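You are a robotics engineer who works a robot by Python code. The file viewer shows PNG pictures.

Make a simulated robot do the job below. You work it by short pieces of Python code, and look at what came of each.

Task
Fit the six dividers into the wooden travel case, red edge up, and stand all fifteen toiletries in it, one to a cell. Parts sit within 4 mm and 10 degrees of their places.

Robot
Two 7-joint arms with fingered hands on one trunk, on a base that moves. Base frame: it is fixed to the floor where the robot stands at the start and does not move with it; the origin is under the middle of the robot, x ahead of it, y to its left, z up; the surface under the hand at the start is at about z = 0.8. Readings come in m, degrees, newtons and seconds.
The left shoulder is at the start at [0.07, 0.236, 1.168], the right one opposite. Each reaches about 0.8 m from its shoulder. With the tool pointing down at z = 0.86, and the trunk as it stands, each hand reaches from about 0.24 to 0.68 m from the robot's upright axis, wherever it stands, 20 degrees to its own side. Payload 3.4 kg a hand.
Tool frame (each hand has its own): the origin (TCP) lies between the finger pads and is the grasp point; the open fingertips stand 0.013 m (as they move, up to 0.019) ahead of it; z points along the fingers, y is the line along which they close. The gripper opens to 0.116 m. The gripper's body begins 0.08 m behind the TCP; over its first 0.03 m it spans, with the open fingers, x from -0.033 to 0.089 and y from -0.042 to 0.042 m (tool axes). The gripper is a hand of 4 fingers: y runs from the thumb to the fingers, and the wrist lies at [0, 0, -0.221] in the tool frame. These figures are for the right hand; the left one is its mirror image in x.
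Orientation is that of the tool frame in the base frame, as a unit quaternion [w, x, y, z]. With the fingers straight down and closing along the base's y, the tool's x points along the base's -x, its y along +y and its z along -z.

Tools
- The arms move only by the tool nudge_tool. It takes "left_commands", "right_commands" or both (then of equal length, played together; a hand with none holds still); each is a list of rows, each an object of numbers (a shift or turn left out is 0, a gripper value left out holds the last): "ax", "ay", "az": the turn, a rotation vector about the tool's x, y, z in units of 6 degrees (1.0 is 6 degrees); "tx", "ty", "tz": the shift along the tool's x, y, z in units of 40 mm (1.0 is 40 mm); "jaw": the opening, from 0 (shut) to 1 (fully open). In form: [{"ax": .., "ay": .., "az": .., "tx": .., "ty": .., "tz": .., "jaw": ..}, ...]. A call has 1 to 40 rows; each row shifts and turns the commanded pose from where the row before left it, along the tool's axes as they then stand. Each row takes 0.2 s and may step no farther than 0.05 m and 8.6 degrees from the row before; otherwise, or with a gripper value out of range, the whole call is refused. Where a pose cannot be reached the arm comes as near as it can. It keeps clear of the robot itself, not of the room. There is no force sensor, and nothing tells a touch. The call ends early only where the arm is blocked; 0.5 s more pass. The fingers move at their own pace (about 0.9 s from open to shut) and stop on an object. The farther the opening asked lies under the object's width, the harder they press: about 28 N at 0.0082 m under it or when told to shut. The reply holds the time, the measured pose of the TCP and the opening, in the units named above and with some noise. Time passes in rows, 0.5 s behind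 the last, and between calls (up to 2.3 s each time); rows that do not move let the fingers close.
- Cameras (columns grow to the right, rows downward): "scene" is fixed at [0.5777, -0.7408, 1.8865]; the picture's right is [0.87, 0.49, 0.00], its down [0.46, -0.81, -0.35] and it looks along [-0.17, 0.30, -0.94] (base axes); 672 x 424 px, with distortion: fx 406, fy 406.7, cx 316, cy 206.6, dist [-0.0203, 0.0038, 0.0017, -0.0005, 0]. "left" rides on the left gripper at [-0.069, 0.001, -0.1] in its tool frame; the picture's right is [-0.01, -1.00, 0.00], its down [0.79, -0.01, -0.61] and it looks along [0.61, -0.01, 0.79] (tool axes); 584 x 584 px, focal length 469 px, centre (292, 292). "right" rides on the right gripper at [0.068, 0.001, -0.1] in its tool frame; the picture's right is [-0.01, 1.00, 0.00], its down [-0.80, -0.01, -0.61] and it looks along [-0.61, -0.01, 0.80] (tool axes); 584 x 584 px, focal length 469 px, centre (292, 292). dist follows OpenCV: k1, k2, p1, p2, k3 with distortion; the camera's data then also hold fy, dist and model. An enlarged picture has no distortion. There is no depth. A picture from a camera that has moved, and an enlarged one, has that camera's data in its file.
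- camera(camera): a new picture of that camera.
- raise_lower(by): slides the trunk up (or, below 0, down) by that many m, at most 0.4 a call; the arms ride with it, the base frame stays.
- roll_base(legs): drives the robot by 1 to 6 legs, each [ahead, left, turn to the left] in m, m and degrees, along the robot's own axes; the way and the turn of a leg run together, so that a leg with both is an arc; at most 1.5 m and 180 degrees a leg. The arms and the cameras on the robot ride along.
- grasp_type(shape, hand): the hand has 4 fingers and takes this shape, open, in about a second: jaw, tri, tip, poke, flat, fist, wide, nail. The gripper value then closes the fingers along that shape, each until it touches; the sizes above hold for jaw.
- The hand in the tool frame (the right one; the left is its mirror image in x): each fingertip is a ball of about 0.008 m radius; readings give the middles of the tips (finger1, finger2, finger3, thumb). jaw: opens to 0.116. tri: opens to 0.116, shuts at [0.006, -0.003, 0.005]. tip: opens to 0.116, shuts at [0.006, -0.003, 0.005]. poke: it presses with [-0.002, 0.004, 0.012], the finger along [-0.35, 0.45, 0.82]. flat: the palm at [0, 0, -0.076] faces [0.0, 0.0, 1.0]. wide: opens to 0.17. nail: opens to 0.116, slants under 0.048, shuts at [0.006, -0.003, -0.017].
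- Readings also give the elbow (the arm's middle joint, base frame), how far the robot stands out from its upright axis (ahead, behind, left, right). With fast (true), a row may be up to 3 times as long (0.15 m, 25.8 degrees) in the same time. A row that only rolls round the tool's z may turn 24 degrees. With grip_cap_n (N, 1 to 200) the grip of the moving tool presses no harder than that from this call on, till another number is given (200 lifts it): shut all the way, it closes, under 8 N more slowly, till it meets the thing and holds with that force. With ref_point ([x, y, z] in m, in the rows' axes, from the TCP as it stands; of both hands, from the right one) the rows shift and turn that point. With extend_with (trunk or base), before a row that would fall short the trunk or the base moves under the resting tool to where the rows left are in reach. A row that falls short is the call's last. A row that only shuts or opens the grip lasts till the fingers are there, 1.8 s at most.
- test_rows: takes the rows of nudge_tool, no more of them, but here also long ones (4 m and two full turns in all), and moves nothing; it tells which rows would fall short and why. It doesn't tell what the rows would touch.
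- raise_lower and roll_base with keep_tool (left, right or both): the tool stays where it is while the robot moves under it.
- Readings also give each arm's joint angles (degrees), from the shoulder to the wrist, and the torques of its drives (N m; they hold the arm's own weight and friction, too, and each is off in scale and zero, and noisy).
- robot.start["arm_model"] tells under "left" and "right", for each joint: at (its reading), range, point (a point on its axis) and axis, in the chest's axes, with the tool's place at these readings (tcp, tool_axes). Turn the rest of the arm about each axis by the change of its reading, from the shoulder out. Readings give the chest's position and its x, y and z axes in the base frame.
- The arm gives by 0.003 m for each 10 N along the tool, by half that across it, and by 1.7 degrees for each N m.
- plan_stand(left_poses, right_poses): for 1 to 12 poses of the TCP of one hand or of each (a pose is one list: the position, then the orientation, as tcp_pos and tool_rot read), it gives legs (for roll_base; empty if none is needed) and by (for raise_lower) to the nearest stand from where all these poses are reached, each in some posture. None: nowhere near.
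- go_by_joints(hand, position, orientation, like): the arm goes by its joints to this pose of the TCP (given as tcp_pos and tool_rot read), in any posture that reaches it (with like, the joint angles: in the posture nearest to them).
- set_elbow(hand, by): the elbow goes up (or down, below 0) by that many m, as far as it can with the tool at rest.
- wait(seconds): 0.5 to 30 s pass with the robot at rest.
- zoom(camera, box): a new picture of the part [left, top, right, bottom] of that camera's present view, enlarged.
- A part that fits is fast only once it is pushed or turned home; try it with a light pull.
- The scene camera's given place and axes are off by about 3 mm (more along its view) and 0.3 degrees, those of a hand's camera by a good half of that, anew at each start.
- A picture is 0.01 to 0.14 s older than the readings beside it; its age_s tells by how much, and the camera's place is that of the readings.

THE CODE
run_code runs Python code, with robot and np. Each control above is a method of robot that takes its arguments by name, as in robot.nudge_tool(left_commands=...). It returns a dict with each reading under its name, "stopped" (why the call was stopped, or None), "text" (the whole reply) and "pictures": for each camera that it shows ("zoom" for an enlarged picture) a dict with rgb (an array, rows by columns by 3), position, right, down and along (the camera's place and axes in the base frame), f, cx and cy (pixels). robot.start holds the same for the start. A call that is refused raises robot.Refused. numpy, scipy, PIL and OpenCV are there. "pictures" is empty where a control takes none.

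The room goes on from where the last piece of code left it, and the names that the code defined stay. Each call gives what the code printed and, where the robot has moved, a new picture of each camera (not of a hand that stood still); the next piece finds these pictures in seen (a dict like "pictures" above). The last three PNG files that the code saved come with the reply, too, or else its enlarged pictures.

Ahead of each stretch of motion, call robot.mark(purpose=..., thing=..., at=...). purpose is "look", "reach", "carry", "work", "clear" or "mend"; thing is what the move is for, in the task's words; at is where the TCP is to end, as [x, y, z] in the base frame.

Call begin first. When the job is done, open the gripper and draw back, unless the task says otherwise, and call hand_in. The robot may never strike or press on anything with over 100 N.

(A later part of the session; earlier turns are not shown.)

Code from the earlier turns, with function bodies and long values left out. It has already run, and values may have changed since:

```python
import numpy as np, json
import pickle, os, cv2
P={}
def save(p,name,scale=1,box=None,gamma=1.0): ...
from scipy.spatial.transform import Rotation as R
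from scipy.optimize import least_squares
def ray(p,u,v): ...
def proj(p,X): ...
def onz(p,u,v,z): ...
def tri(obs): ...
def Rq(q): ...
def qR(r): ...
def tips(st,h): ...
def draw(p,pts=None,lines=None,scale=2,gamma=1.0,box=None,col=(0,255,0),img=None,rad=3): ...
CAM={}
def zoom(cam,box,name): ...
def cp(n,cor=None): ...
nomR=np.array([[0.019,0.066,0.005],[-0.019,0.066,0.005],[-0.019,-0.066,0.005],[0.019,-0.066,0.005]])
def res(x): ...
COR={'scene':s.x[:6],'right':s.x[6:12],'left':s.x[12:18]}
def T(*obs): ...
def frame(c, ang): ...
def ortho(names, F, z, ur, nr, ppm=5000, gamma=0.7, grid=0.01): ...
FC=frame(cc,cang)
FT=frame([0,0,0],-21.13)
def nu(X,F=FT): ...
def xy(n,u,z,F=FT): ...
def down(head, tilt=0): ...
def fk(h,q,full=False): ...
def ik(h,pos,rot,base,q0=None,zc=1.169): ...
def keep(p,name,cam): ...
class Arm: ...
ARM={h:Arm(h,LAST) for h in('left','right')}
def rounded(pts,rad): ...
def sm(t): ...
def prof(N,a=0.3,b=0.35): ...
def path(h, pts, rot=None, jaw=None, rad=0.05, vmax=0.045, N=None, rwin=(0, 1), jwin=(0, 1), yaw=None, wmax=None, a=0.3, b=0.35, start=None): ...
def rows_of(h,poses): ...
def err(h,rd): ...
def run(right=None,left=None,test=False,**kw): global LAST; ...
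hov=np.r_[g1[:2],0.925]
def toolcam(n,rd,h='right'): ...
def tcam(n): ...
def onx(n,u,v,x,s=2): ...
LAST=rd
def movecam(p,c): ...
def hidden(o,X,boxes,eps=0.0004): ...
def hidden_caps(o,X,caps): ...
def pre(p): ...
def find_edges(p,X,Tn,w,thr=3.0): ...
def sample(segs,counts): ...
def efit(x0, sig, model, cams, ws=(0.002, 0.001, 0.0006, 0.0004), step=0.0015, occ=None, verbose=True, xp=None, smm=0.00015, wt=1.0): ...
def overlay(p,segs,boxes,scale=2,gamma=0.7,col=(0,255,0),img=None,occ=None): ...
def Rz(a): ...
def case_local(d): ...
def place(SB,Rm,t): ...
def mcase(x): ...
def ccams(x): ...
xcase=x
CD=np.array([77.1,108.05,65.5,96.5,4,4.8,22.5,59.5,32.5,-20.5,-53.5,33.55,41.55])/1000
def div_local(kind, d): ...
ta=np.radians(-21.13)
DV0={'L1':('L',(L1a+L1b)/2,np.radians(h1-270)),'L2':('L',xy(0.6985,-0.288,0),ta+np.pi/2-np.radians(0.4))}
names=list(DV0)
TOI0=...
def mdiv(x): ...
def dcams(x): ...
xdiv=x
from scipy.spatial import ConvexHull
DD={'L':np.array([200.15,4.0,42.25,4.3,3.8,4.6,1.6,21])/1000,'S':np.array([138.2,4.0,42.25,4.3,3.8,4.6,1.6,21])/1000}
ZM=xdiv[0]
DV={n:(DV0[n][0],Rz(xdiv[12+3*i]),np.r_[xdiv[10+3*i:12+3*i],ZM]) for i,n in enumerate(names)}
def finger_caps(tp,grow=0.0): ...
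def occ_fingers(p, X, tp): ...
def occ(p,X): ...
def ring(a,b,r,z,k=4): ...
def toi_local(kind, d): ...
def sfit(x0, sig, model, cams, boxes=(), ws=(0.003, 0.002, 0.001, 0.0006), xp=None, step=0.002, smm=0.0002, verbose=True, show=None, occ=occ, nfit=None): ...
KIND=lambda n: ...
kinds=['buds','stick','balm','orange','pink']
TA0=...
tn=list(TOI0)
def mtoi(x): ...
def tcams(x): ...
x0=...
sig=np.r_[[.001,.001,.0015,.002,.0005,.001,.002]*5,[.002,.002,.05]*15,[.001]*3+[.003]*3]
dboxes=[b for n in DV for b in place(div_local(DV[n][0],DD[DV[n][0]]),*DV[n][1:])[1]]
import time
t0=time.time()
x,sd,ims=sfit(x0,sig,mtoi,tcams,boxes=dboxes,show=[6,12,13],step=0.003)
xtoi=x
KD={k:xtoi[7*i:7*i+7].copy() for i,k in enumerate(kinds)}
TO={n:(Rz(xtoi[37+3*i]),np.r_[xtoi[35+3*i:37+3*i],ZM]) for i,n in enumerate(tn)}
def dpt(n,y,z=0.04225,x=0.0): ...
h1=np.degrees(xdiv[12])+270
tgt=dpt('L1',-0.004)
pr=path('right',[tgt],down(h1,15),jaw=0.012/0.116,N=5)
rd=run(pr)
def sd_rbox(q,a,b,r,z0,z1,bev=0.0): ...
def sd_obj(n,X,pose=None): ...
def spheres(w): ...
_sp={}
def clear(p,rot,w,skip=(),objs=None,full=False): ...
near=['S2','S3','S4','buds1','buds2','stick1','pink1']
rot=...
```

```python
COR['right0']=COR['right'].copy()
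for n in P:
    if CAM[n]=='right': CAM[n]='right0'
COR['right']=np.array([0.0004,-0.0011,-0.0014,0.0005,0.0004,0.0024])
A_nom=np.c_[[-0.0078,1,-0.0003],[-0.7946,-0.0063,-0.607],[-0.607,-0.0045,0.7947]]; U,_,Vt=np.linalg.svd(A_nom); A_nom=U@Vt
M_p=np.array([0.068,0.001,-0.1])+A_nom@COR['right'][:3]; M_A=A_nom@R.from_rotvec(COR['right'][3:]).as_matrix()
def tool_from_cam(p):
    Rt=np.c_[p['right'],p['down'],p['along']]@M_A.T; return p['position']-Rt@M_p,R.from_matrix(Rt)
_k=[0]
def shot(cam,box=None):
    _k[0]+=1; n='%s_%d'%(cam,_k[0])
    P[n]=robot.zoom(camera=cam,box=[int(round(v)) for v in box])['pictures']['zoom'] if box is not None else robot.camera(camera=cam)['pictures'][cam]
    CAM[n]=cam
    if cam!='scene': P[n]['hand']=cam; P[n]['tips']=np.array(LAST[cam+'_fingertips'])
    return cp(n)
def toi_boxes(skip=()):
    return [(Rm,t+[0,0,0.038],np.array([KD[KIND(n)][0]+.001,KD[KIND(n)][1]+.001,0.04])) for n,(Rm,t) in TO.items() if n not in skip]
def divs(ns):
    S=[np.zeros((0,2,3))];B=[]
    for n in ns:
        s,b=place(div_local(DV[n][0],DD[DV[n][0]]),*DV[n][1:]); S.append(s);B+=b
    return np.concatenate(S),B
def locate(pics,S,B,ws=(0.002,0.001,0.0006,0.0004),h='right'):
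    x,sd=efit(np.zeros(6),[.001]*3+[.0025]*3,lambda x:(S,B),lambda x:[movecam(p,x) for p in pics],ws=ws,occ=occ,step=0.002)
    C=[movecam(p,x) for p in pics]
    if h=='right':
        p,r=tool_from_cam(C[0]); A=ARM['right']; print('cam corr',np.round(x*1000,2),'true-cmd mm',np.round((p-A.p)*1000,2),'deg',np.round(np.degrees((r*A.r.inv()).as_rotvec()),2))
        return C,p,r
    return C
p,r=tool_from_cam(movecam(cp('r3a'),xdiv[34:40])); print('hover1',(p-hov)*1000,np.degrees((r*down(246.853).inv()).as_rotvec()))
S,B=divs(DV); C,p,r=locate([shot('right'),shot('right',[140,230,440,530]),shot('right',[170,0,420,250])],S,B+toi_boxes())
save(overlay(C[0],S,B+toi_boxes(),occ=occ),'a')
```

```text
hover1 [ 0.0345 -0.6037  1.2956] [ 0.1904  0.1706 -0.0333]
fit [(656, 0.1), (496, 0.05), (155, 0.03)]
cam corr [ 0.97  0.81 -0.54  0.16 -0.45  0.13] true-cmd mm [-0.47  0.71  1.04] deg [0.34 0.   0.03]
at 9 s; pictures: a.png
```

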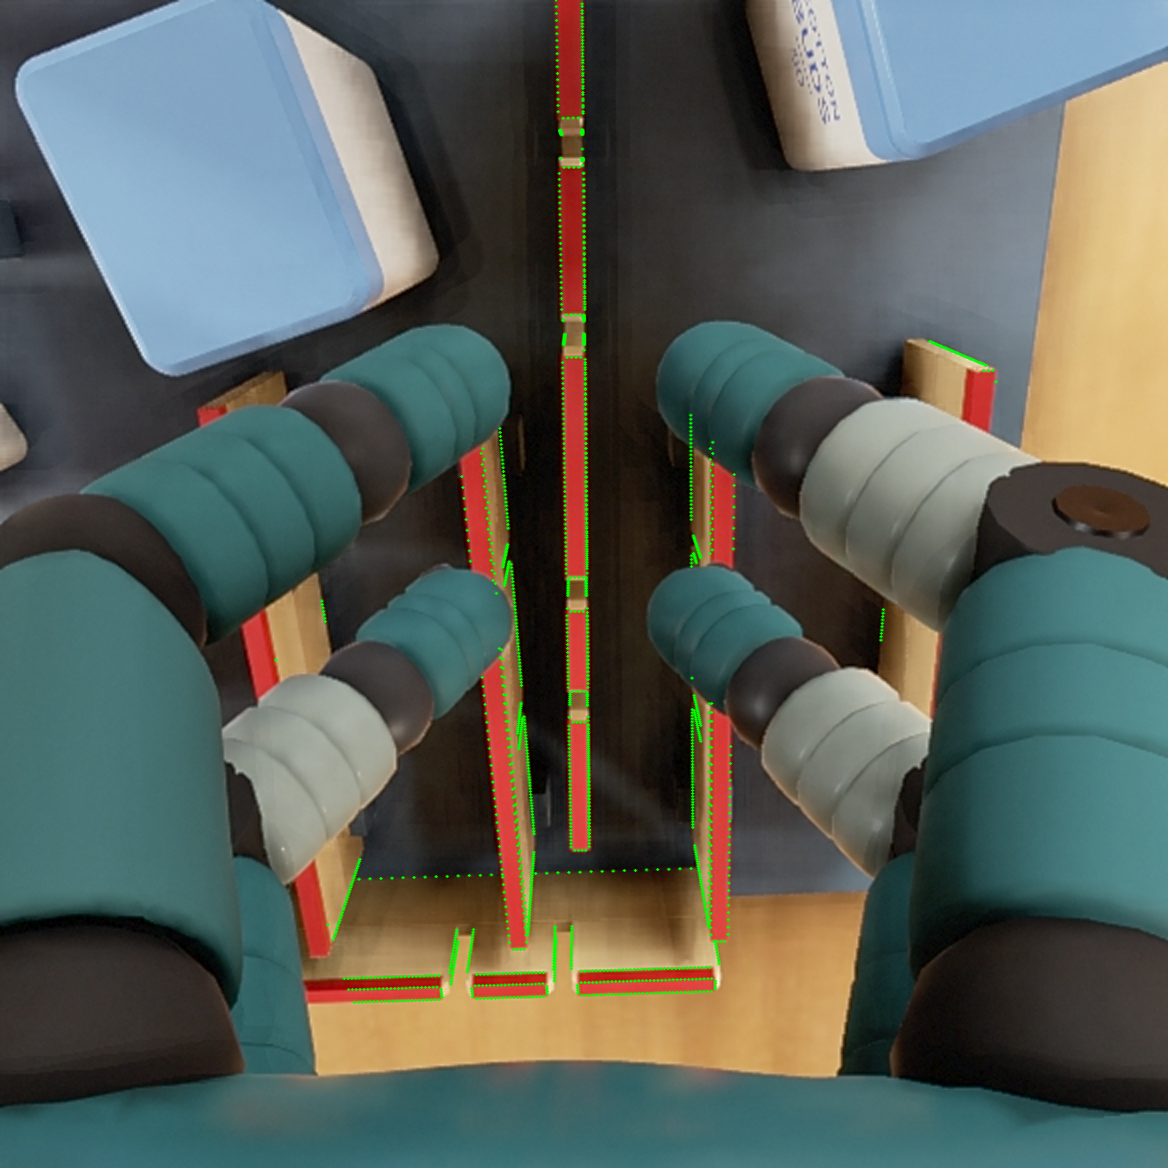

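```python
A=ARM['right']; A.p=A.p+[0,0,0.0011]; A.r=R.from_rotvec(np.radians([0.25,0.08,0]))*A.r
res_=[]
for th in(29,31,33):
  for ph in(3,4,5):
    for y in np.arange(-0.036,-0.027,0.001):
        rot=R.from_rotvec(DV['L1'][1][:,1]*np.radians(-ph))*down(h1,th); p=dpt('L1',y,0.0422-0.006)-rot.apply([-0.019,0,0.005])
        res_.append((min(clear(p+[0,0,dz],rot,0.009,objs=near)[0] for dz in(0,0.004,0.008,0.014)),th,ph,y))
res_.sort(reverse=True); print(res_[:6])
_,th,ph,yg=[r for r in res_ if r[1]==31 and r[2]==4][0]
rotg=R.from_rotvec(DV['L1'][1][:,1]*np.radians(-ph))*down(h1,th); pg=dpt('L1',yg,0.0422-0.006)-rotg.apply([-0.019,0,0.005])
print(yg,pg,clear(pg,rotg,0.009,objs=near,full=True),clear(pg,rotg,0.003,objs=near,full=True))
pre_=pg+[0,0,0.013]
pr=path('right',[np.r_[pg[:2],0.905],pre_],rotg,jaw=0.009/0.116,rad=0.02,N=9,jwin=(0,0.3),rwin=(0,0.7),start=(A.p,A.r,1.0))
for q,s,j in pr: print(q,round(j*116),clear(q,s,j*0.116,full=True))
run(pr,test=True)
```

```text
[(0.002445846295292726, 33, 5, np.float64(-0.031999999999999994)), (0.0023029341700668664, 33, 5, np.float64(-0.030999999999999993)), (0.0022953289210839653, 31, 5, np.float64(-0.030999999999999993)), (0.0020726642017533242, 31, 5, np.float64(-0.029999999999999992)), (0.002019096747944961, 31, 5, np.float64(-0.031999999999999994)), (0.0018564801151497445, 29, 5, np.float64(-0.029999999999999992))]
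-0.031999999999999994 [ 0.4124 -0.6681  0.8598] {'buds2': 1.6, 'buds1': 3.0, 'S2': 4.3, 'S3': 7.3} {'buds2': 3.1, 'buds1': 3.9, 'S2': 5.0, 'S3': 7.2}
[ 0.4289 -0.6322  0.9174] 104 {'buds2': 23.7, 'buds1': 32.9, 'S4': 48.3, 'S1': 50.5}
[ 0.4263 -0.6378  0.9155] 72 {'buds2': 22.7, 'buds1': 27.5, 'S2': 46.5, 'S3': 49.6}
[ 0.4221 -0.6471  0.9123] 18 {'buds2': 23.5, 'buds1': 33.7, 'S3': 41.6, 'S2': 41.6}
[ 0.4176 -0.6568  0.9081] 9 {'buds2': 16.7, 'buds1': 32.0, 'L1': 36.4, 'S3': 37.6}
[ 0.4141 -0.6644  0.9004] 9 {'buds2': 9.6, 'buds1': 25.5, 'L1': 27.7, 'S2': 32.5}
[ 0.4126 -0.6678  0.8896] 9 {'buds2': 3.8, 'L1': 17.2, 'buds1': 18.6, 'S2': 25.6}
[ 0.4124 -0.6681  0.8804] 9 {'buds2': 1.9, 'L1': 9.2, 'buds1': 13.3, 'S2': 19.2}
[ 0.4124 -0.6681  0.8748] 9 {'buds2': 1.8, 'L1': 5.2, 'buds1': 10.5, 'S2': 15.2}
[ 0.4124 -0.6681  0.8728] 9 {'buds2': 1.8, 'L1': 4.0, 'buds1': 9.6, 'S2': 13.5}
every row is in reach
right fingertips at the last pose, as now bent (base frame): [[0.388, -0.678, 0.877], [0.402, -0.649, 0.857], [0.434, -0.663, 0.859], [0.419, -0.692, 0.879]]
at 9 s; pictures: scene, right
```

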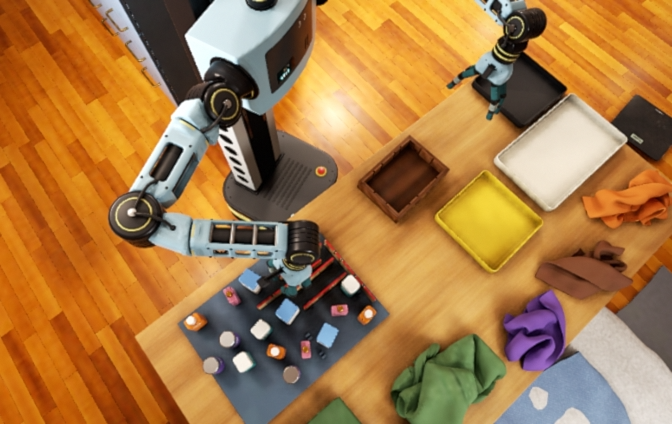

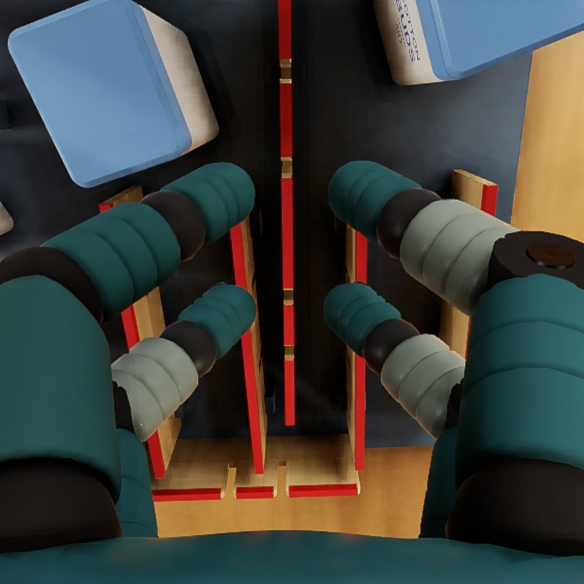

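```python
th,ph,yg=32,5,-0.0312
rotg=R.from_rotvec(DV['L1'][1][:,1]*np.radians(-ph))*down(h1,th); pg=dpt('L1',yg,0.0422-0.006)-rotg.apply([-0.019,0,0.005]); pre_=pg+[0,0,0.013]
robot.mark(purpose='reach',thing='first long divider',at=[float(a) for a in pg])
rd=robot.grasp_type(shape='jaw',hand='right'); LAST=rd; A.jaw=1.0; print(err('right',rd))
pr=path('right',[np.r_[pg[:2],0.908],pre_],rotg,jaw=0.009/0.116,rad=0.015,N=12,jwin=(0,0.1),rwin=(0,0.6))
print([round(1000*clear(q,s,max(j*0.116,0.116-0.02*i))[0],1) for i,(q,s,j) in enumerate(pr)])
rd=run(pr); print(rd['right_fingertips'])
C,p,r=locate([shot('right'),shot('right',[140,230,440,530]),shot('right',[170,0,420,250])],S,B+toi_boxes())
l=shot('left',[230,450,350,550]); save(l,'a',2,gamma=0.8)
tp=p+r.apply(np.array(LAST['right_fingertips'])); k,Rm,t=DV['L1']; print('tips in L1 axes',(tp-t)@Rm*1000)
print(clear(p,r,0.009,full=True),clear(p-[0,0,0.013],r,0.009,full=True))
```

```text
(array([-0.6426,  0.7842,  0.    ]), array([-0.0084, -0.0583,  0.0784]))
[24.0, 23.8, 23.6, 17.5, 11.4, 10.1, 8.4, 4.6, 2.9, 2.8, 2.8, 2.8]
right rows 12 t 12.8 cmd [ 0.4126 -0.667   0.873 ] err mm [ 0.1 -2.4 -0.8] deg [-0.29  0.07  0.48] open 0.01 q [34.3, 86.2, -54.0, 120.3, -123.6, 100.1, 60.2] tau [6.57, 4.99, 3.86, 1.6, -0.31, 0.19, 0.08]
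[[0.0195, 0.0124, 0.0041], [-0.0196, 0.0121, 0.0043], [-0.0187, -0.0126, 0.0034], [0.0191, -0.012, 0.0045]]
fit [(320, 0.08), (256, 0.05), (78, 0.04)]
cam corr [-0.18  1.71  1.54 -0.56  0.16 -0.68] true-cmd mm [-0.33 -0.56 -0.2 ] deg [-0.22  0.08  0.32]
tips in L1 axes [[-14.1758 -64.0673  69.0747]
 [-12.2359 -31.0897  48.1545]
 [ 12.2623 -31.2246  51.55  ]
 [ 10.1779 -63.7969  70.6578]]
{'buds2': 2.6, 'L1': 3.9, 'buds1': 9.1, 'S2': 12.6} {'L1': 2.2, 'buds2': 2.4, 'buds1': 2.5, 'S2': 3.5}
at 13 s; pictures: scene, right, a.png
```

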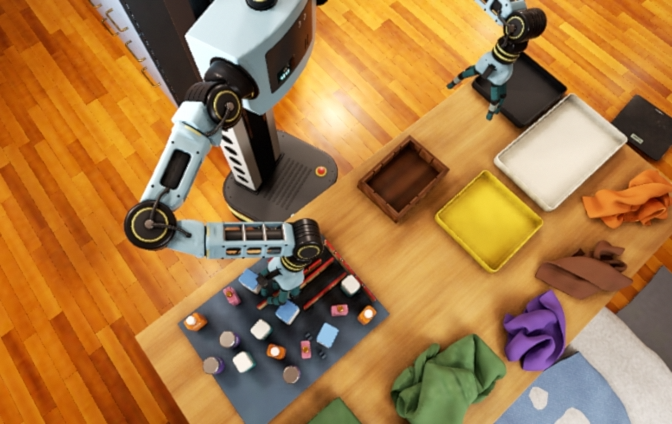

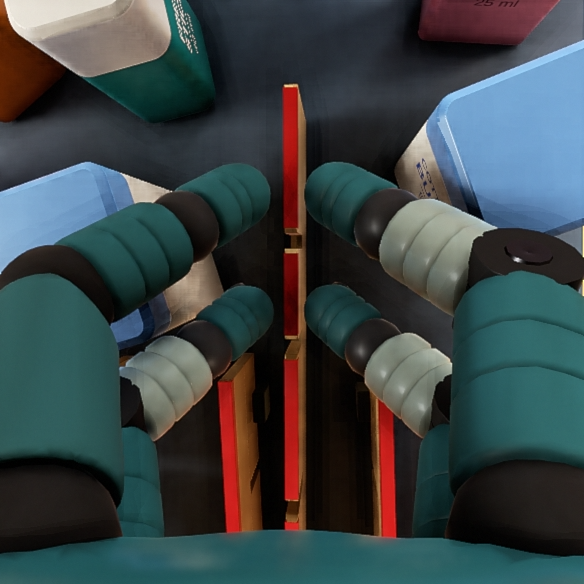

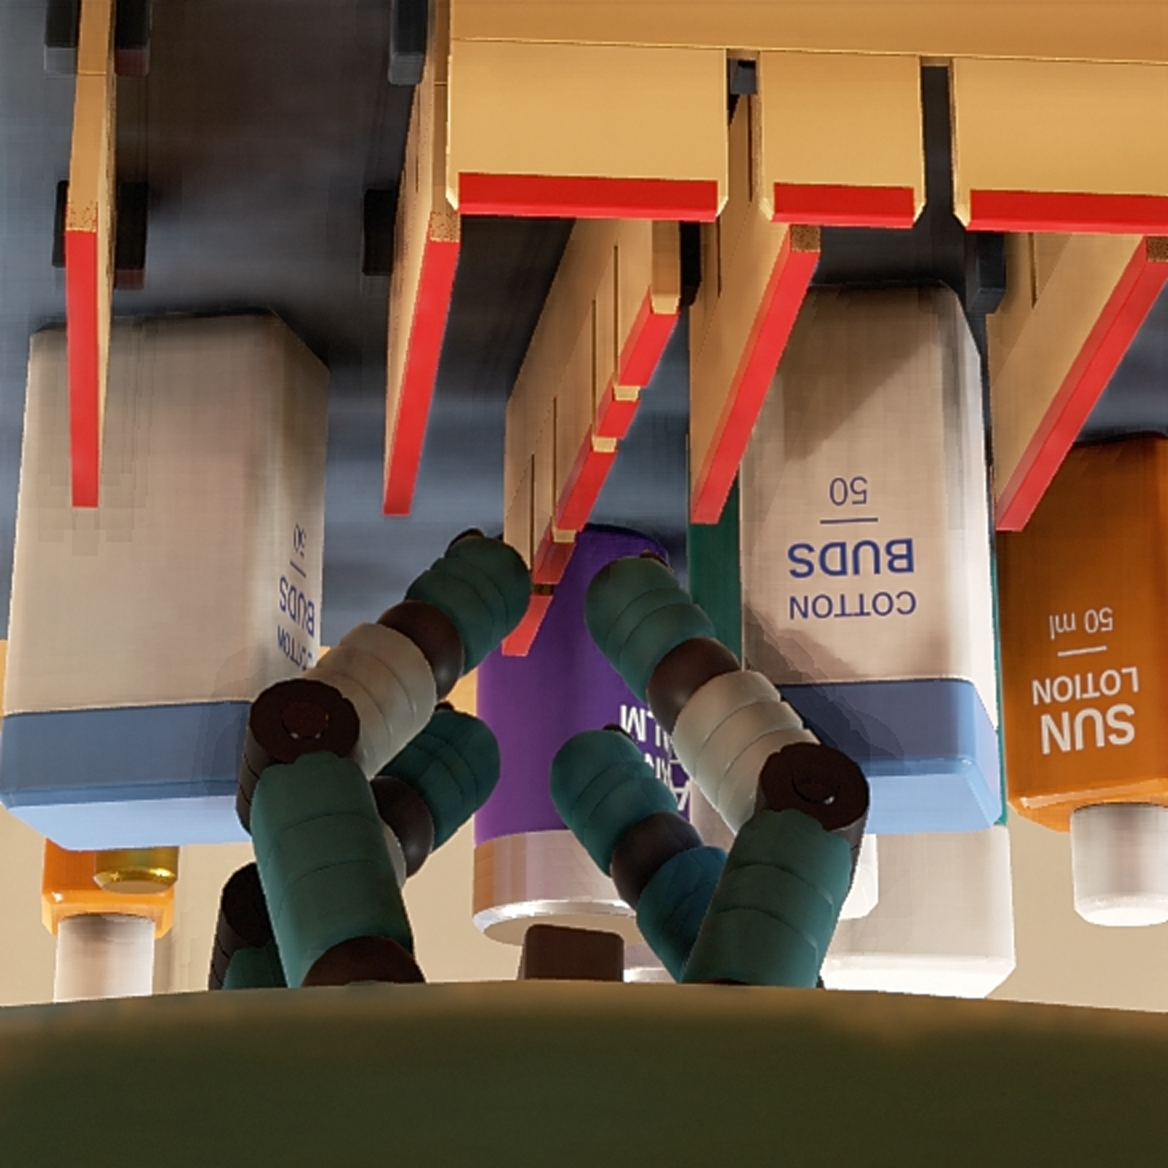

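```python
def left_fix(pics,ws=(0.002,0.001,0.0006,0.0004)):
    return None
Cl=locate([l],S,B+toi_boxes(),h='left')[0]
im=draw(Cl,gamma=0.8)
for a,b,rr in finger_caps(np.array(LAST['right_fingertips'])):
    for c in(a,b):
        X=p+r.apply(c); q=proj(Cl,X)[0]*2; cv2.circle(im,(int(q[0]),int(q[1])),int(2*rr*Cl['f']/((X-Cl['position'])@Cl['along'])),(255,255,0),1,cv2.LINE_AA)
save(overlay(Cl,S,B+toi_boxes(),img=im),'a')
print(clear(p-[0,0,0.0145],r,0.009,full=True))
```

```text
fit [(904, 0.08)]
{'buds2': 1.4, 'buds1': 1.5, 'L1': 2.2, 'S2': 2.6}
at 13 s; pictures: a.png
```

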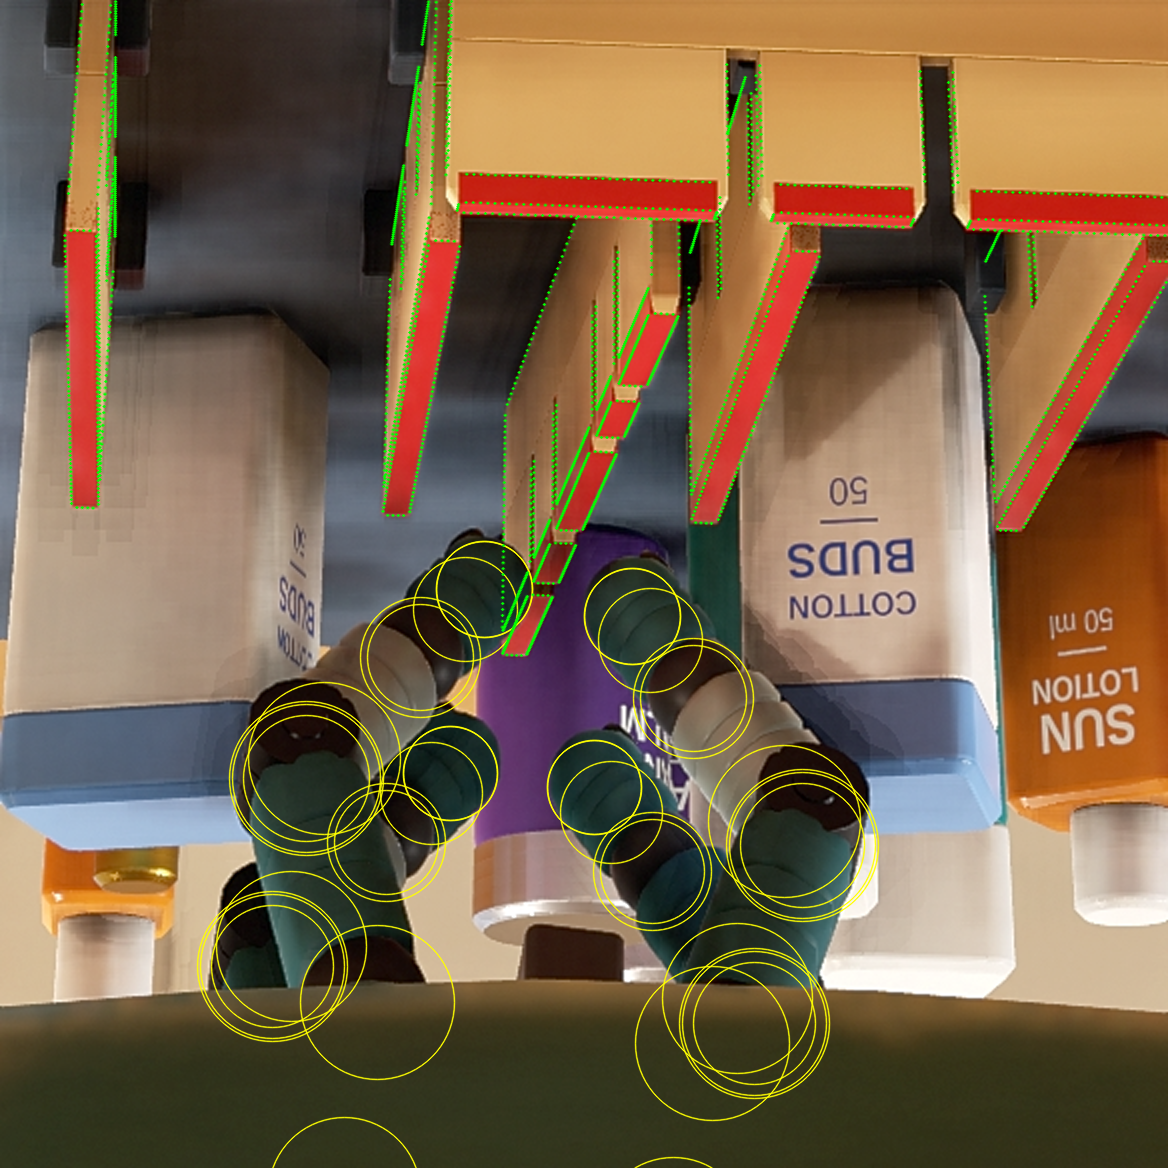

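```python
def hold(h,jaw,n=1,start=None):
    A=ARM[h]; p,r,j=(A.p,A.r,A.jaw) if start is None else start
    return [(p,r,jaw)]*n
pr=path('right',[A.p-[0,0,0.0145]],N=4); pr+=hold('right',A.jaw,1,pr[-1]); pr+=hold('right',0.0,1,pr[-1])
rd=run(pr); print(rd['right_fingertips'])
robot.mark(purpose='carry',thing='first long divider',at=[float(a) for a in xy(-0.0225,-0.048,0.868,FC)])
rd=run(path('right',[A.p+[0,0,0.012]],N=4)); print(rd['right_fingertips'])
l=shot('left',[230,430,350,550]); save(l,'a',2,gamma=0.8)
```

```text
right rows 6 t 15.2 cmd [ 0.4126 -0.667   0.8585] err mm [-0.8 -0.5 -1.4] deg [-0.29  0.07  0.48] open 0.0015 q [33.1, 84.9, -55.0, 119.2, -125.3, 98.8, 61.0] tau [7.13, 4.96, 4.15, 0.98, -0.29, 0.35, 0.04]
[[0.0184, 0.0049, 0.0029], [-0.0187, 0.0065, 0.004], [-0.0191, -0.0064, 0.0038], [0.0187, -0.0041, 0.0022]]
right rows 4 t 16.4 cmd [ 0.4126 -0.667   0.8705] err mm [-0.2 -1.5 -0.6] deg [-0.29  0.07  0.48] open 0.0015 q [34.0, 85.9, -54.0, 120.2, -124.0, 100.0, 60.4] tau [7.57, 5.05, 4.01, 1.64, -0.22, 0.36, 0.01]
[[0.0184, 0.0049, 0.0029], [-0.0187, 0.0065, 0.004], [-0.0191, -0.0064, 0.0038], [0.0187, -0.0041, 0.0022]]
at 16 s; pictures: scene, right, a.png
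```

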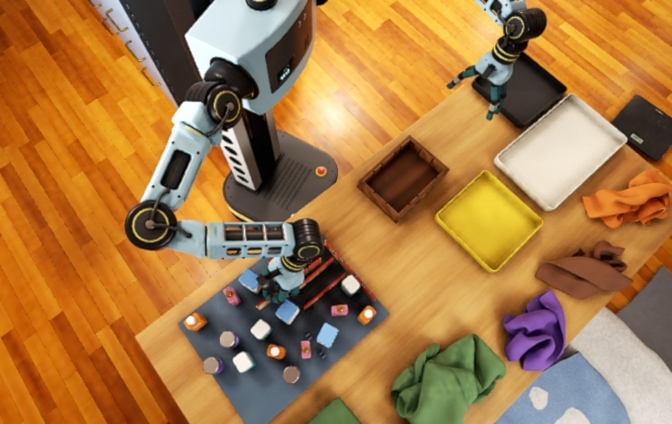

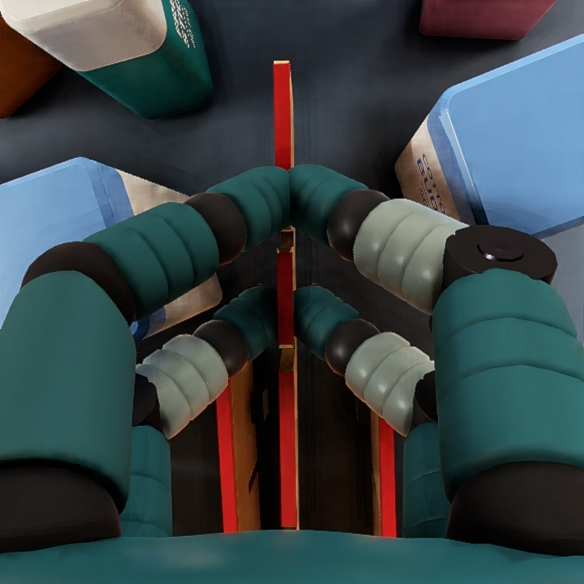

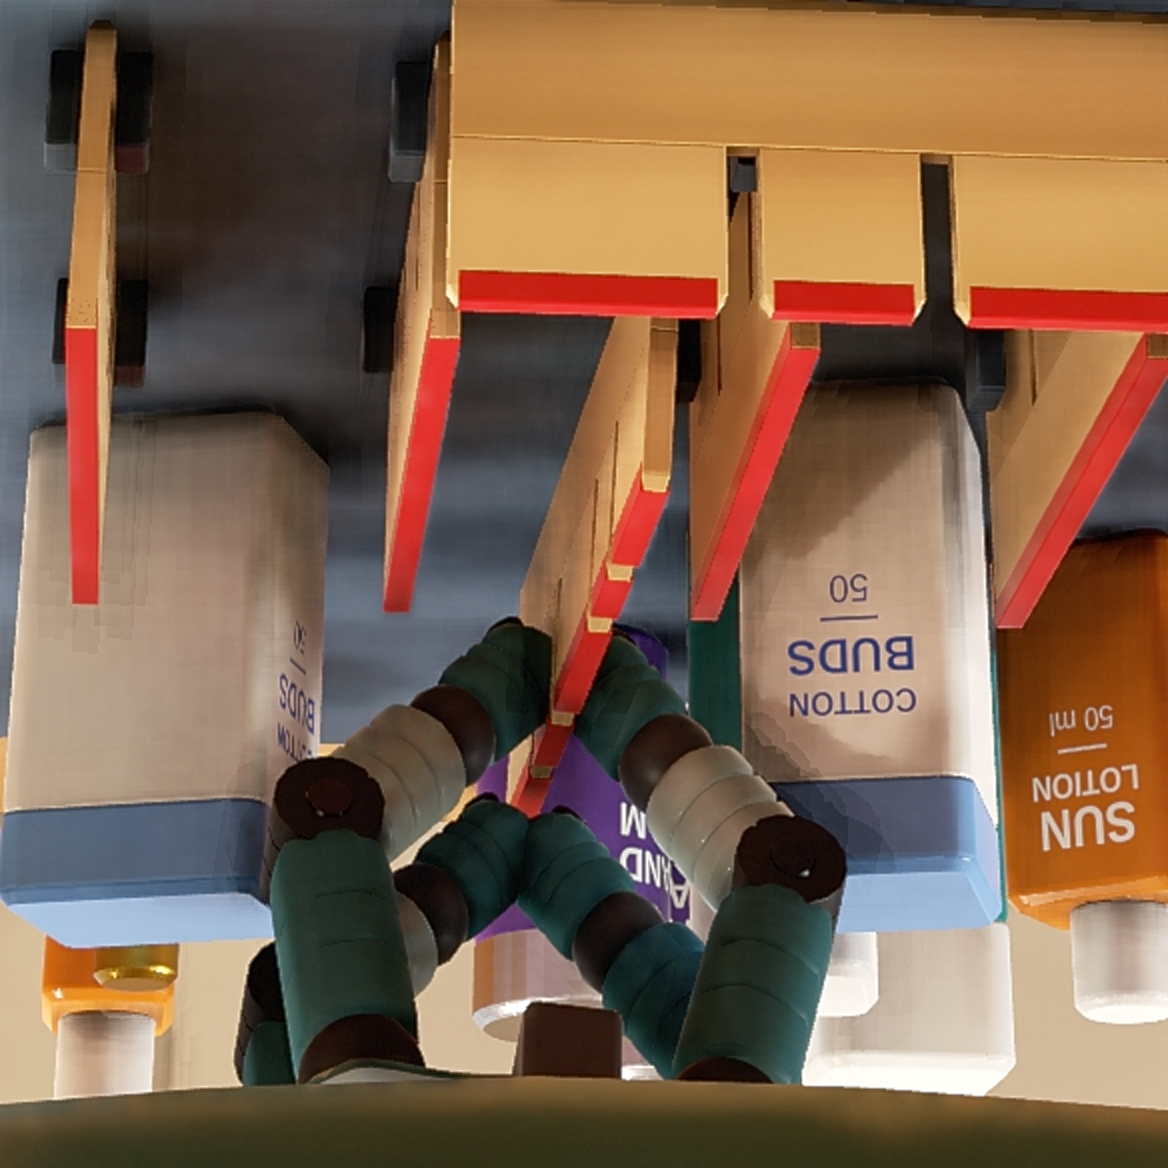

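```python
CASE=[Rz(xcase[3]),xcase[:3].copy()]; FC=frame(xcase[:3],np.degrees(xcase[3])); cang=np.degrees(xcase[3])
CL=case_local(CD)
def case_m(): return place(CL,*CASE)
def hand_occ(pt,rt,tp):
    caps=[(pt+rt.apply(a),pt+rt.apply(b),r) for a,b,r in finger_caps(tp,0.001)]
    caps+=[(pt+rt.apply(a),pt+rt.apply(b),r) for a,b,r in[([0,0,-0.115],[0,0,-0.16],0.05),([0,0,-0.16],[0,0,-0.25],0.055),([0.072,0,-0.105],[0.04,0,-0.14],0.025),([-0.04,0,-0.13],[-0.07,0,-0.13],0.018)]]
    def f(p,X):
        h=occ(p,X)
        return h if p.get('hand')=='right' else h|hidden_caps(p['position'],X,caps)
    return f
def fit_held(n,Rm,t,groups,S0,B0,sigs,ws=(0.003,0.002,0.001,0.0006,0.0004),sig0=(0.003,0.03),piv=None):
    k=DV[n][0]; loc=div_local(k,DD[k]); A=ARM['right']; oc=hand_occ(A.p,A.r,np.array(LAST['right_fingertips']))
    piv=np.array([0,0,0.035]) if piv is None else piv
    def pose(x):
        R2=Rm@R.from_rotvec(x[3:6]).as_matrix(); return R2,t+Rm@x[:3]+Rm@piv-R2@piv
    def model(x):
        s,b=place(loc,*pose(x)); return np.concatenate([s,S0]),b+B0
    def cams(x): return [movecam(p,x[6+6*i:12+6*i]) for i,g in enumerate(groups) for p in g]
    sig=np.r_[[sig0[0]]*3,[sig0[1]]*3,np.concatenate([[s[0]]*3+[s[1]]*3 for s in sigs])]
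    x,sd=efit(np.zeros(len(sig)),sig,model,cams,ws=ws,occ=oc,step=0.002)
    print('sd',np.round(sd[:6]*1000,2),'cams',np.round(x[6:].reshape(-1,6)*1000,2).tolist())
    return pose(x),cams(x),model(x),oc
def hang(Rm):
    return np.round(np.degrees([np.arcsin(Rm[2,1]),np.arcsin(Rm[2,0]),np.arctan2(-Rm[0,1],Rm[1,1])]),2)  # +y end up, +x side up, heading
A=ARM['right']; k,Rm,t=DV['L1']
rest=[n for n in DV if n!='L1']; S0,B0=divs(rest)
Rg=R.from_rotvec(Rm[:,1]*np.radians(-3)).as_matrix()@Rm; tg_=t+Rm@[0,0,0.035]-Rg@[0,0,0.035]+[0,0,0.012]
gr=[[shot('right'),shot('right',[200,40,400,240]),shot('right',[190,330,410,550])],[l],[shot('scene',[245,250,357,320])]]
(R1,t1),C,M,oc=fit_held('L1',Rg,tg_,gr,S0,B0+toi_boxes(),[(.001,.0025),(.001,.002),(.0001,.0001)],ws=(0.004,0.003,0.002,0.001,0.0006,0.0004))
print(t1-t,hang(R1),hang(Rm)); p,r=tool_from_cam(C[0]); print('true-cmd',(p-A.p)*1000,np.degrees((r*A.r.inv()).as_rotvec()))
save(overlay(C[0],*M,occ=oc),'a');save(overlay(C[3],*M,occ=oc),'b');save(overlay(C[4],*M,occ=oc),'c')
```

```text
fit [(236, 0.07), (41, 0.02), (154, 0.03), (907, 0.07), (482, 0.07)]
sd [0.04 0.11 0.12 1.44 2.06 0.58] cams [[1.49, 1.12, 1.08, -0.09, 0.35, 1.64], [0.44, -0.45, 0.56, 1.84, 0.52, 1.2], [-0.02, 0.01, -0.01, -0.02, -0.03, -0.01]]
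[ 0.0018 -0.0011  0.0128] [ -0.87   3.54 -22.71] [  0.     0.   -23.29]
true-cmd [-0.2547  0.1639 -0.355 ] [-0.2655  0.084   0.3609]
at 16 s; pictures: a.png, b.png, c.png
```

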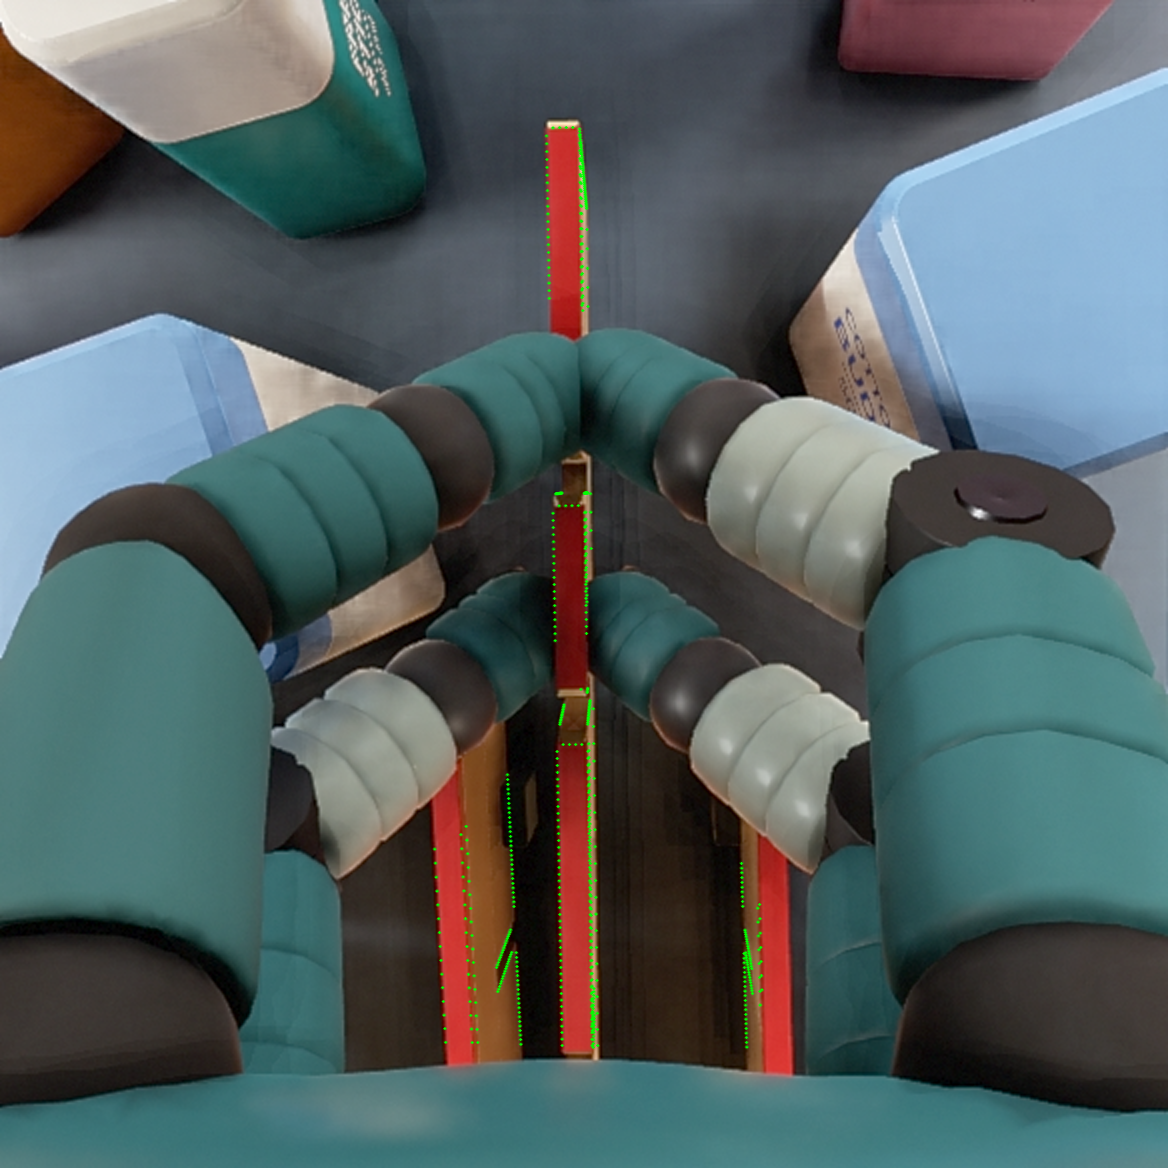

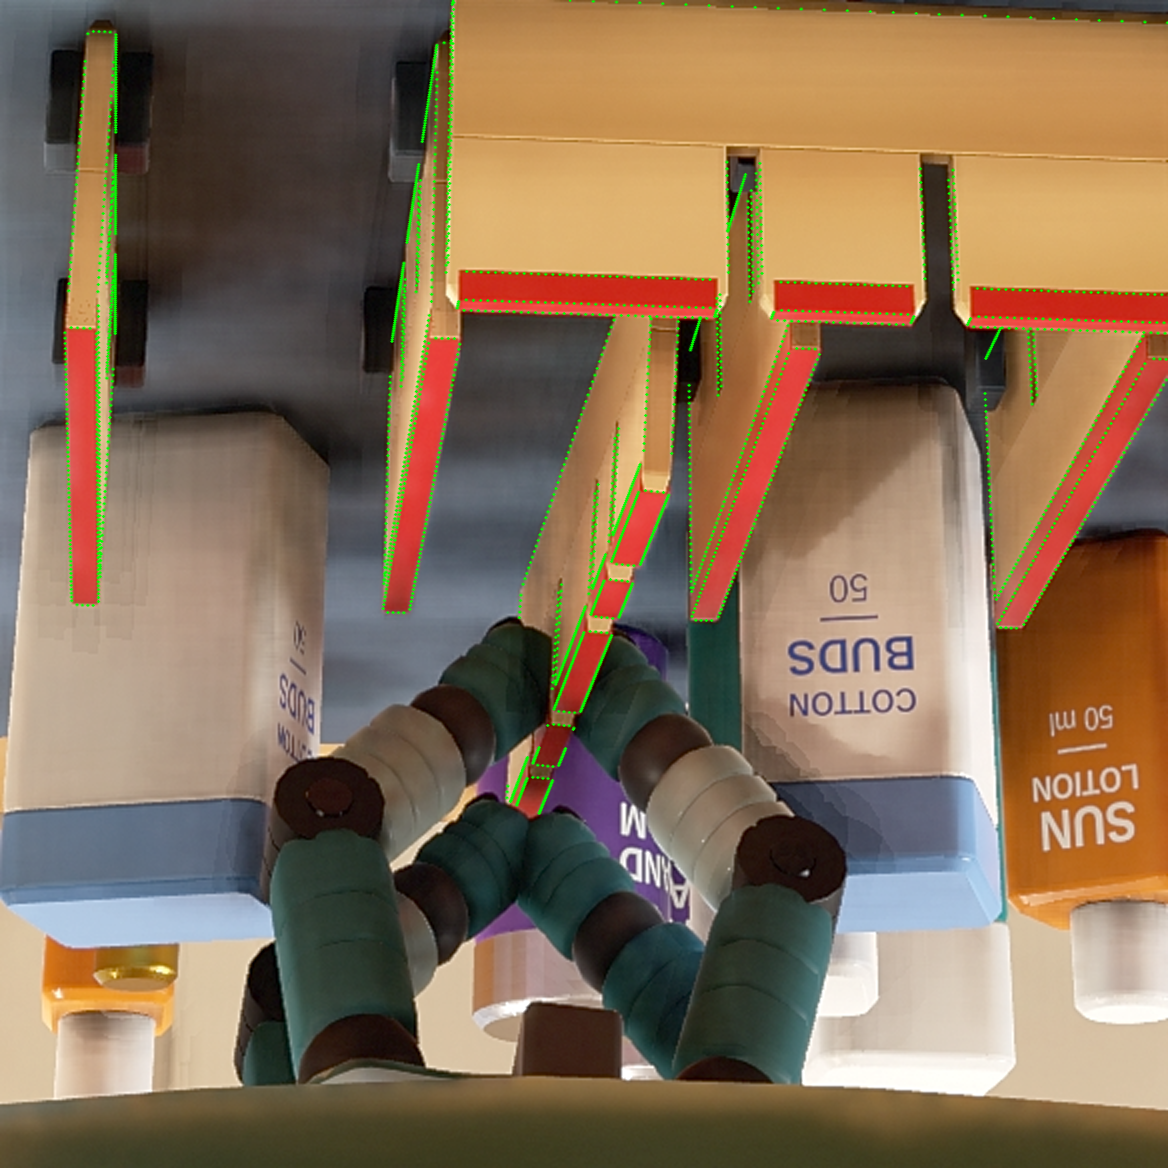

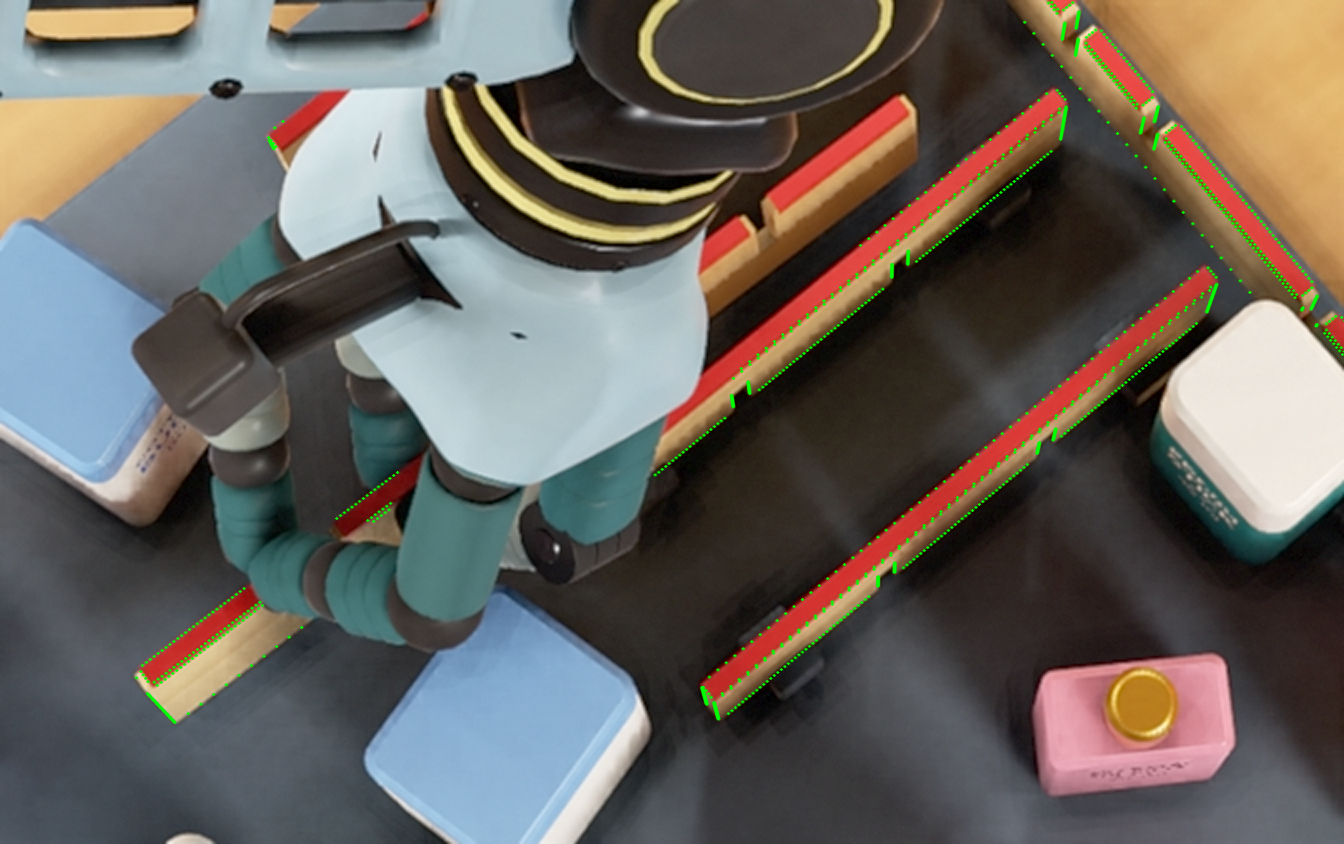

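```python
def grip_of(Rm,t):
    A=ARM['right']; return A.r.inv()*R.from_matrix(Rm),A.r.inv().apply(t-A.p)
def cmd_for(G,Rm,t):
    r=R.from_matrix(Rm)*G[0].inv(); return t-r.apply(G[1]),r
def held_at(G,p,r): return (r*G[0]).as_matrix(),p+r.apply(G[1])
def cpos(n,u,z): return CASE[0]@np.array([n,u,z])+CASE[1]
G=grip_of(R1,t1)
pT,rT=cmd_for(G,CASE[0],cpos(-0.0225,0,0.006))
pr=path('right',[A.p+[0,0,0.06],np.r_[pT[:2],pT[2]+0.04],pT],rT,rad=[(0.03,0.08),(0.08,0.03)],vmax=0.042,rwin=(0.1,0.85))
def div_pts(k): 
    a=DD[k][0]/2; return np.array([[0,y,z] for y in np.linspace(-a,a,41) for z in(0,0.02,0.042)])
def held_clear(G,pts,p,r,skip):
    Rm,t=held_at(G,p,r); X=pts@Rm.T+t
    o={n:sd_obj(n,X).min() for n in list(DV)+list(TO) if n not in skip}; k=min(o,key=o.get); return round(o[k]*1000,1),k
for q,s,j in pr[:12]: print(q,held_clear(G,div_pts('L'),q,s,['L1']),clear(q,s,0.0,skip=['L1']) if q[1]<-0.42 else '')
print(len(pr)); t=run(pr,test=True)
```

```text
[ 0.4126 -0.667   0.8751] (np.float64(13.6), 'S3') (0.005230258983948955, 'buds2')
[ 0.4126 -0.667   0.887 ] (np.float64(13.6), 'S3') (0.006606006221616004, 'buds2')
[ 0.4128 -0.6661  0.9063] (np.float64(14.6), 'S3') (0.015156796807420464, 'buds2')
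[ 0.4176 -0.6474  0.9235] (np.float64(27.4), 'S3') (0.032816874736166894, 'buds2')
[ 0.4259 -0.615   0.9304] (np.float64(29.3), 'L2') (0.05637335432906237, 'buds2')
[ 0.436  -0.5754  0.9321] (np.float64(31.7), 'L2') (0.057812757227466836, 'S2')
[ 0.4462 -0.5358  0.9328] (np.float64(32.9), 'L2') (0.058262214264442926, 'S2')
[ 0.4563 -0.4961  0.9335] (np.float64(34.0), 'L2') (0.05901501564110347, 'L2')
[ 0.4664 -0.4564  0.9341] (np.float64(35.0), 'L2') (0.07113766570449176, 'L2')
[ 0.4766 -0.4168  0.9348] (np.float64(37.8), 'L2') 
[ 0.4867 -0.3771  0.9355] (np.float64(64.6), 'L2') 
[ 0.4968 -0.3375  0.9362] (np.float64(101.4), 'L2') 
18
every row is in reach
right fingertips at the last pose, as now bent (base frame): [[0.508, -0.259, 0.903], [0.518, -0.228, 0.882], [0.53, -0.232, 0.883], [0.517, -0.261, 0.904]]
at 16 s; pictures: scene
```

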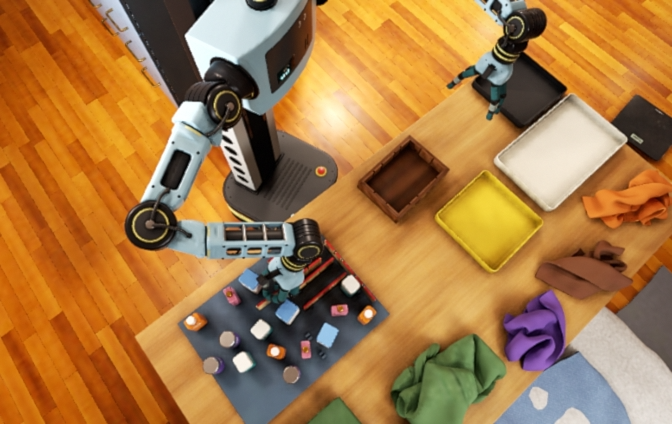

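```python
rd=run(pr)
def boxfor(cam,X,mg=8):
    p=cp('scene0') if cam=='scene' else shot(cam)
    a=proj(p,np.array(X)); W,H=(672,424) if cam=='scene' else (584,584)
    return [max(0,a[:,0].min()-mg),max(0,a[:,1].min()-mg),min(W,a[:,0].max()+mg),min(H,a[:,1].max()+mg)]
def case_groups():
    return [[shot('right'),shot('right',[170,0,410,240]),shot('right',[170,300,410,540])],
            [shot('left',[165,190,425,450]),shot('left',[220,220,370,370]),shot('left',[210,300,380,470])],
            [shot('scene',[348,130,460,200]),shot('scene',[348,160,460,230])]]
def report(Rm,t,k):
    Rc=CASE[0].T@Rm; tc=CASE[0].T@(t-CASE[1]); a=DD[k][0]/2
    for s in(1,-1): print(' end %+d bottom (n,u,z)'%s,np.round((Rc@[0,s*a,0]+tc)*1000,2),'top',np.round((Rc@[0,s*a,0.042]+tc)*1000,2))
    print(' pitch, roll, heading in case',hang(Rc))
def measure(n,G,inside=(),ws=(0.003,0.002,0.001,0.0006,0.0004),show=(0,4,7)):
    A=ARM['right']; Sc,Bc=case_m(); S0,B0=divs(inside); gr=case_groups()
    (Rm,t),C,M,oc=fit_held(n,*held_at(G,A.p,A.r),gr,np.concatenate([Sc,S0]),Bc+B0,[(.001,.0025),(.001,.002),(.0003,.0003)],ws=ws,sig0=(0.002,0.02))
    report(Rm,t,DV[n][0]); p,r=tool_from_cam(C[0]); print(' true-cmd',np.round((p-A.p)*1000,2),np.round(np.degrees((r*A.r.inv()).as_rotvec()),2))
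    Gt=(r.inv()*R.from_matrix(Rm),r.inv().apply(t-p)); print(' in hand',np.round(Gt[1]*1000,2),np.round(Gt[0].as_euler('xyz',degrees=True),2))
    for i,nm in zip(show,'abc'): save(overlay(C[i],*M,occ=oc),nm)
    return Rm,t,C,M,oc
print(' in hand before',np.round(r.inv().apply(t1-p)*1000,2),np.round((r.inv()*R.from_matrix(R1)).as_euler('xyz',degrees=True),2))
R1,t1,C,M,oc=measure('L1',G,ws=(0.004,0.003,0.002,0.001,0.0006,0.0004))
```

```text
right rows 18 t 21.2 cmd [ 0.5208 -0.2436  0.8978] err mm [-1.9  2.6  0.4] deg [-0.28 -0.1  -0.05] open 0.0016 q [96.5, -1.4, -113.4, 72.4, -78.9, 101.1, 88.2] tau [16.44, -0.06, 3.35, -1.18, -0.08, 0.31, 0.05]
 in hand before [-63.08   0.27  16.87] [-148.56   -1.12  -91.01]
fit [(347, 0.09), (130, 0.05), (100, 0.07), (1006, 0.07), (388, 0.04), (648, 0.06), (448, 0.14), (507, 0.09)]
sd [0.03 0.08 0.08 1.12 1.18 0.34] cams [[1.25, 0.33, 0.09, 1.66, 1.71, 0.2], [-0.37, -1.57, 0.12, 1.62, 0.85, -0.47], [0.01, 0.04, -0.13, 0.01, -0.02, -0.12]]
 end +1 bottom (n,u,z) [-22.65 101.3    3.73] top [-23.09 102.4   45.71]
 end -1 bottom (n,u,z) [-25.19 -98.77   8.97] top [-25.63 -97.66  50.95]
 pitch, roll, heading in case [-1.5   0.62 -0.73]
 true-cmd [-2.13  2.72  1.11] [-0.35 -0.22  0.  ]
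 in hand [-63.11  -0.26  18.14] [-150.06   -1.01  -90.54]
at 21 s; pictures: scene, right, a.png, b.png, c.png
```

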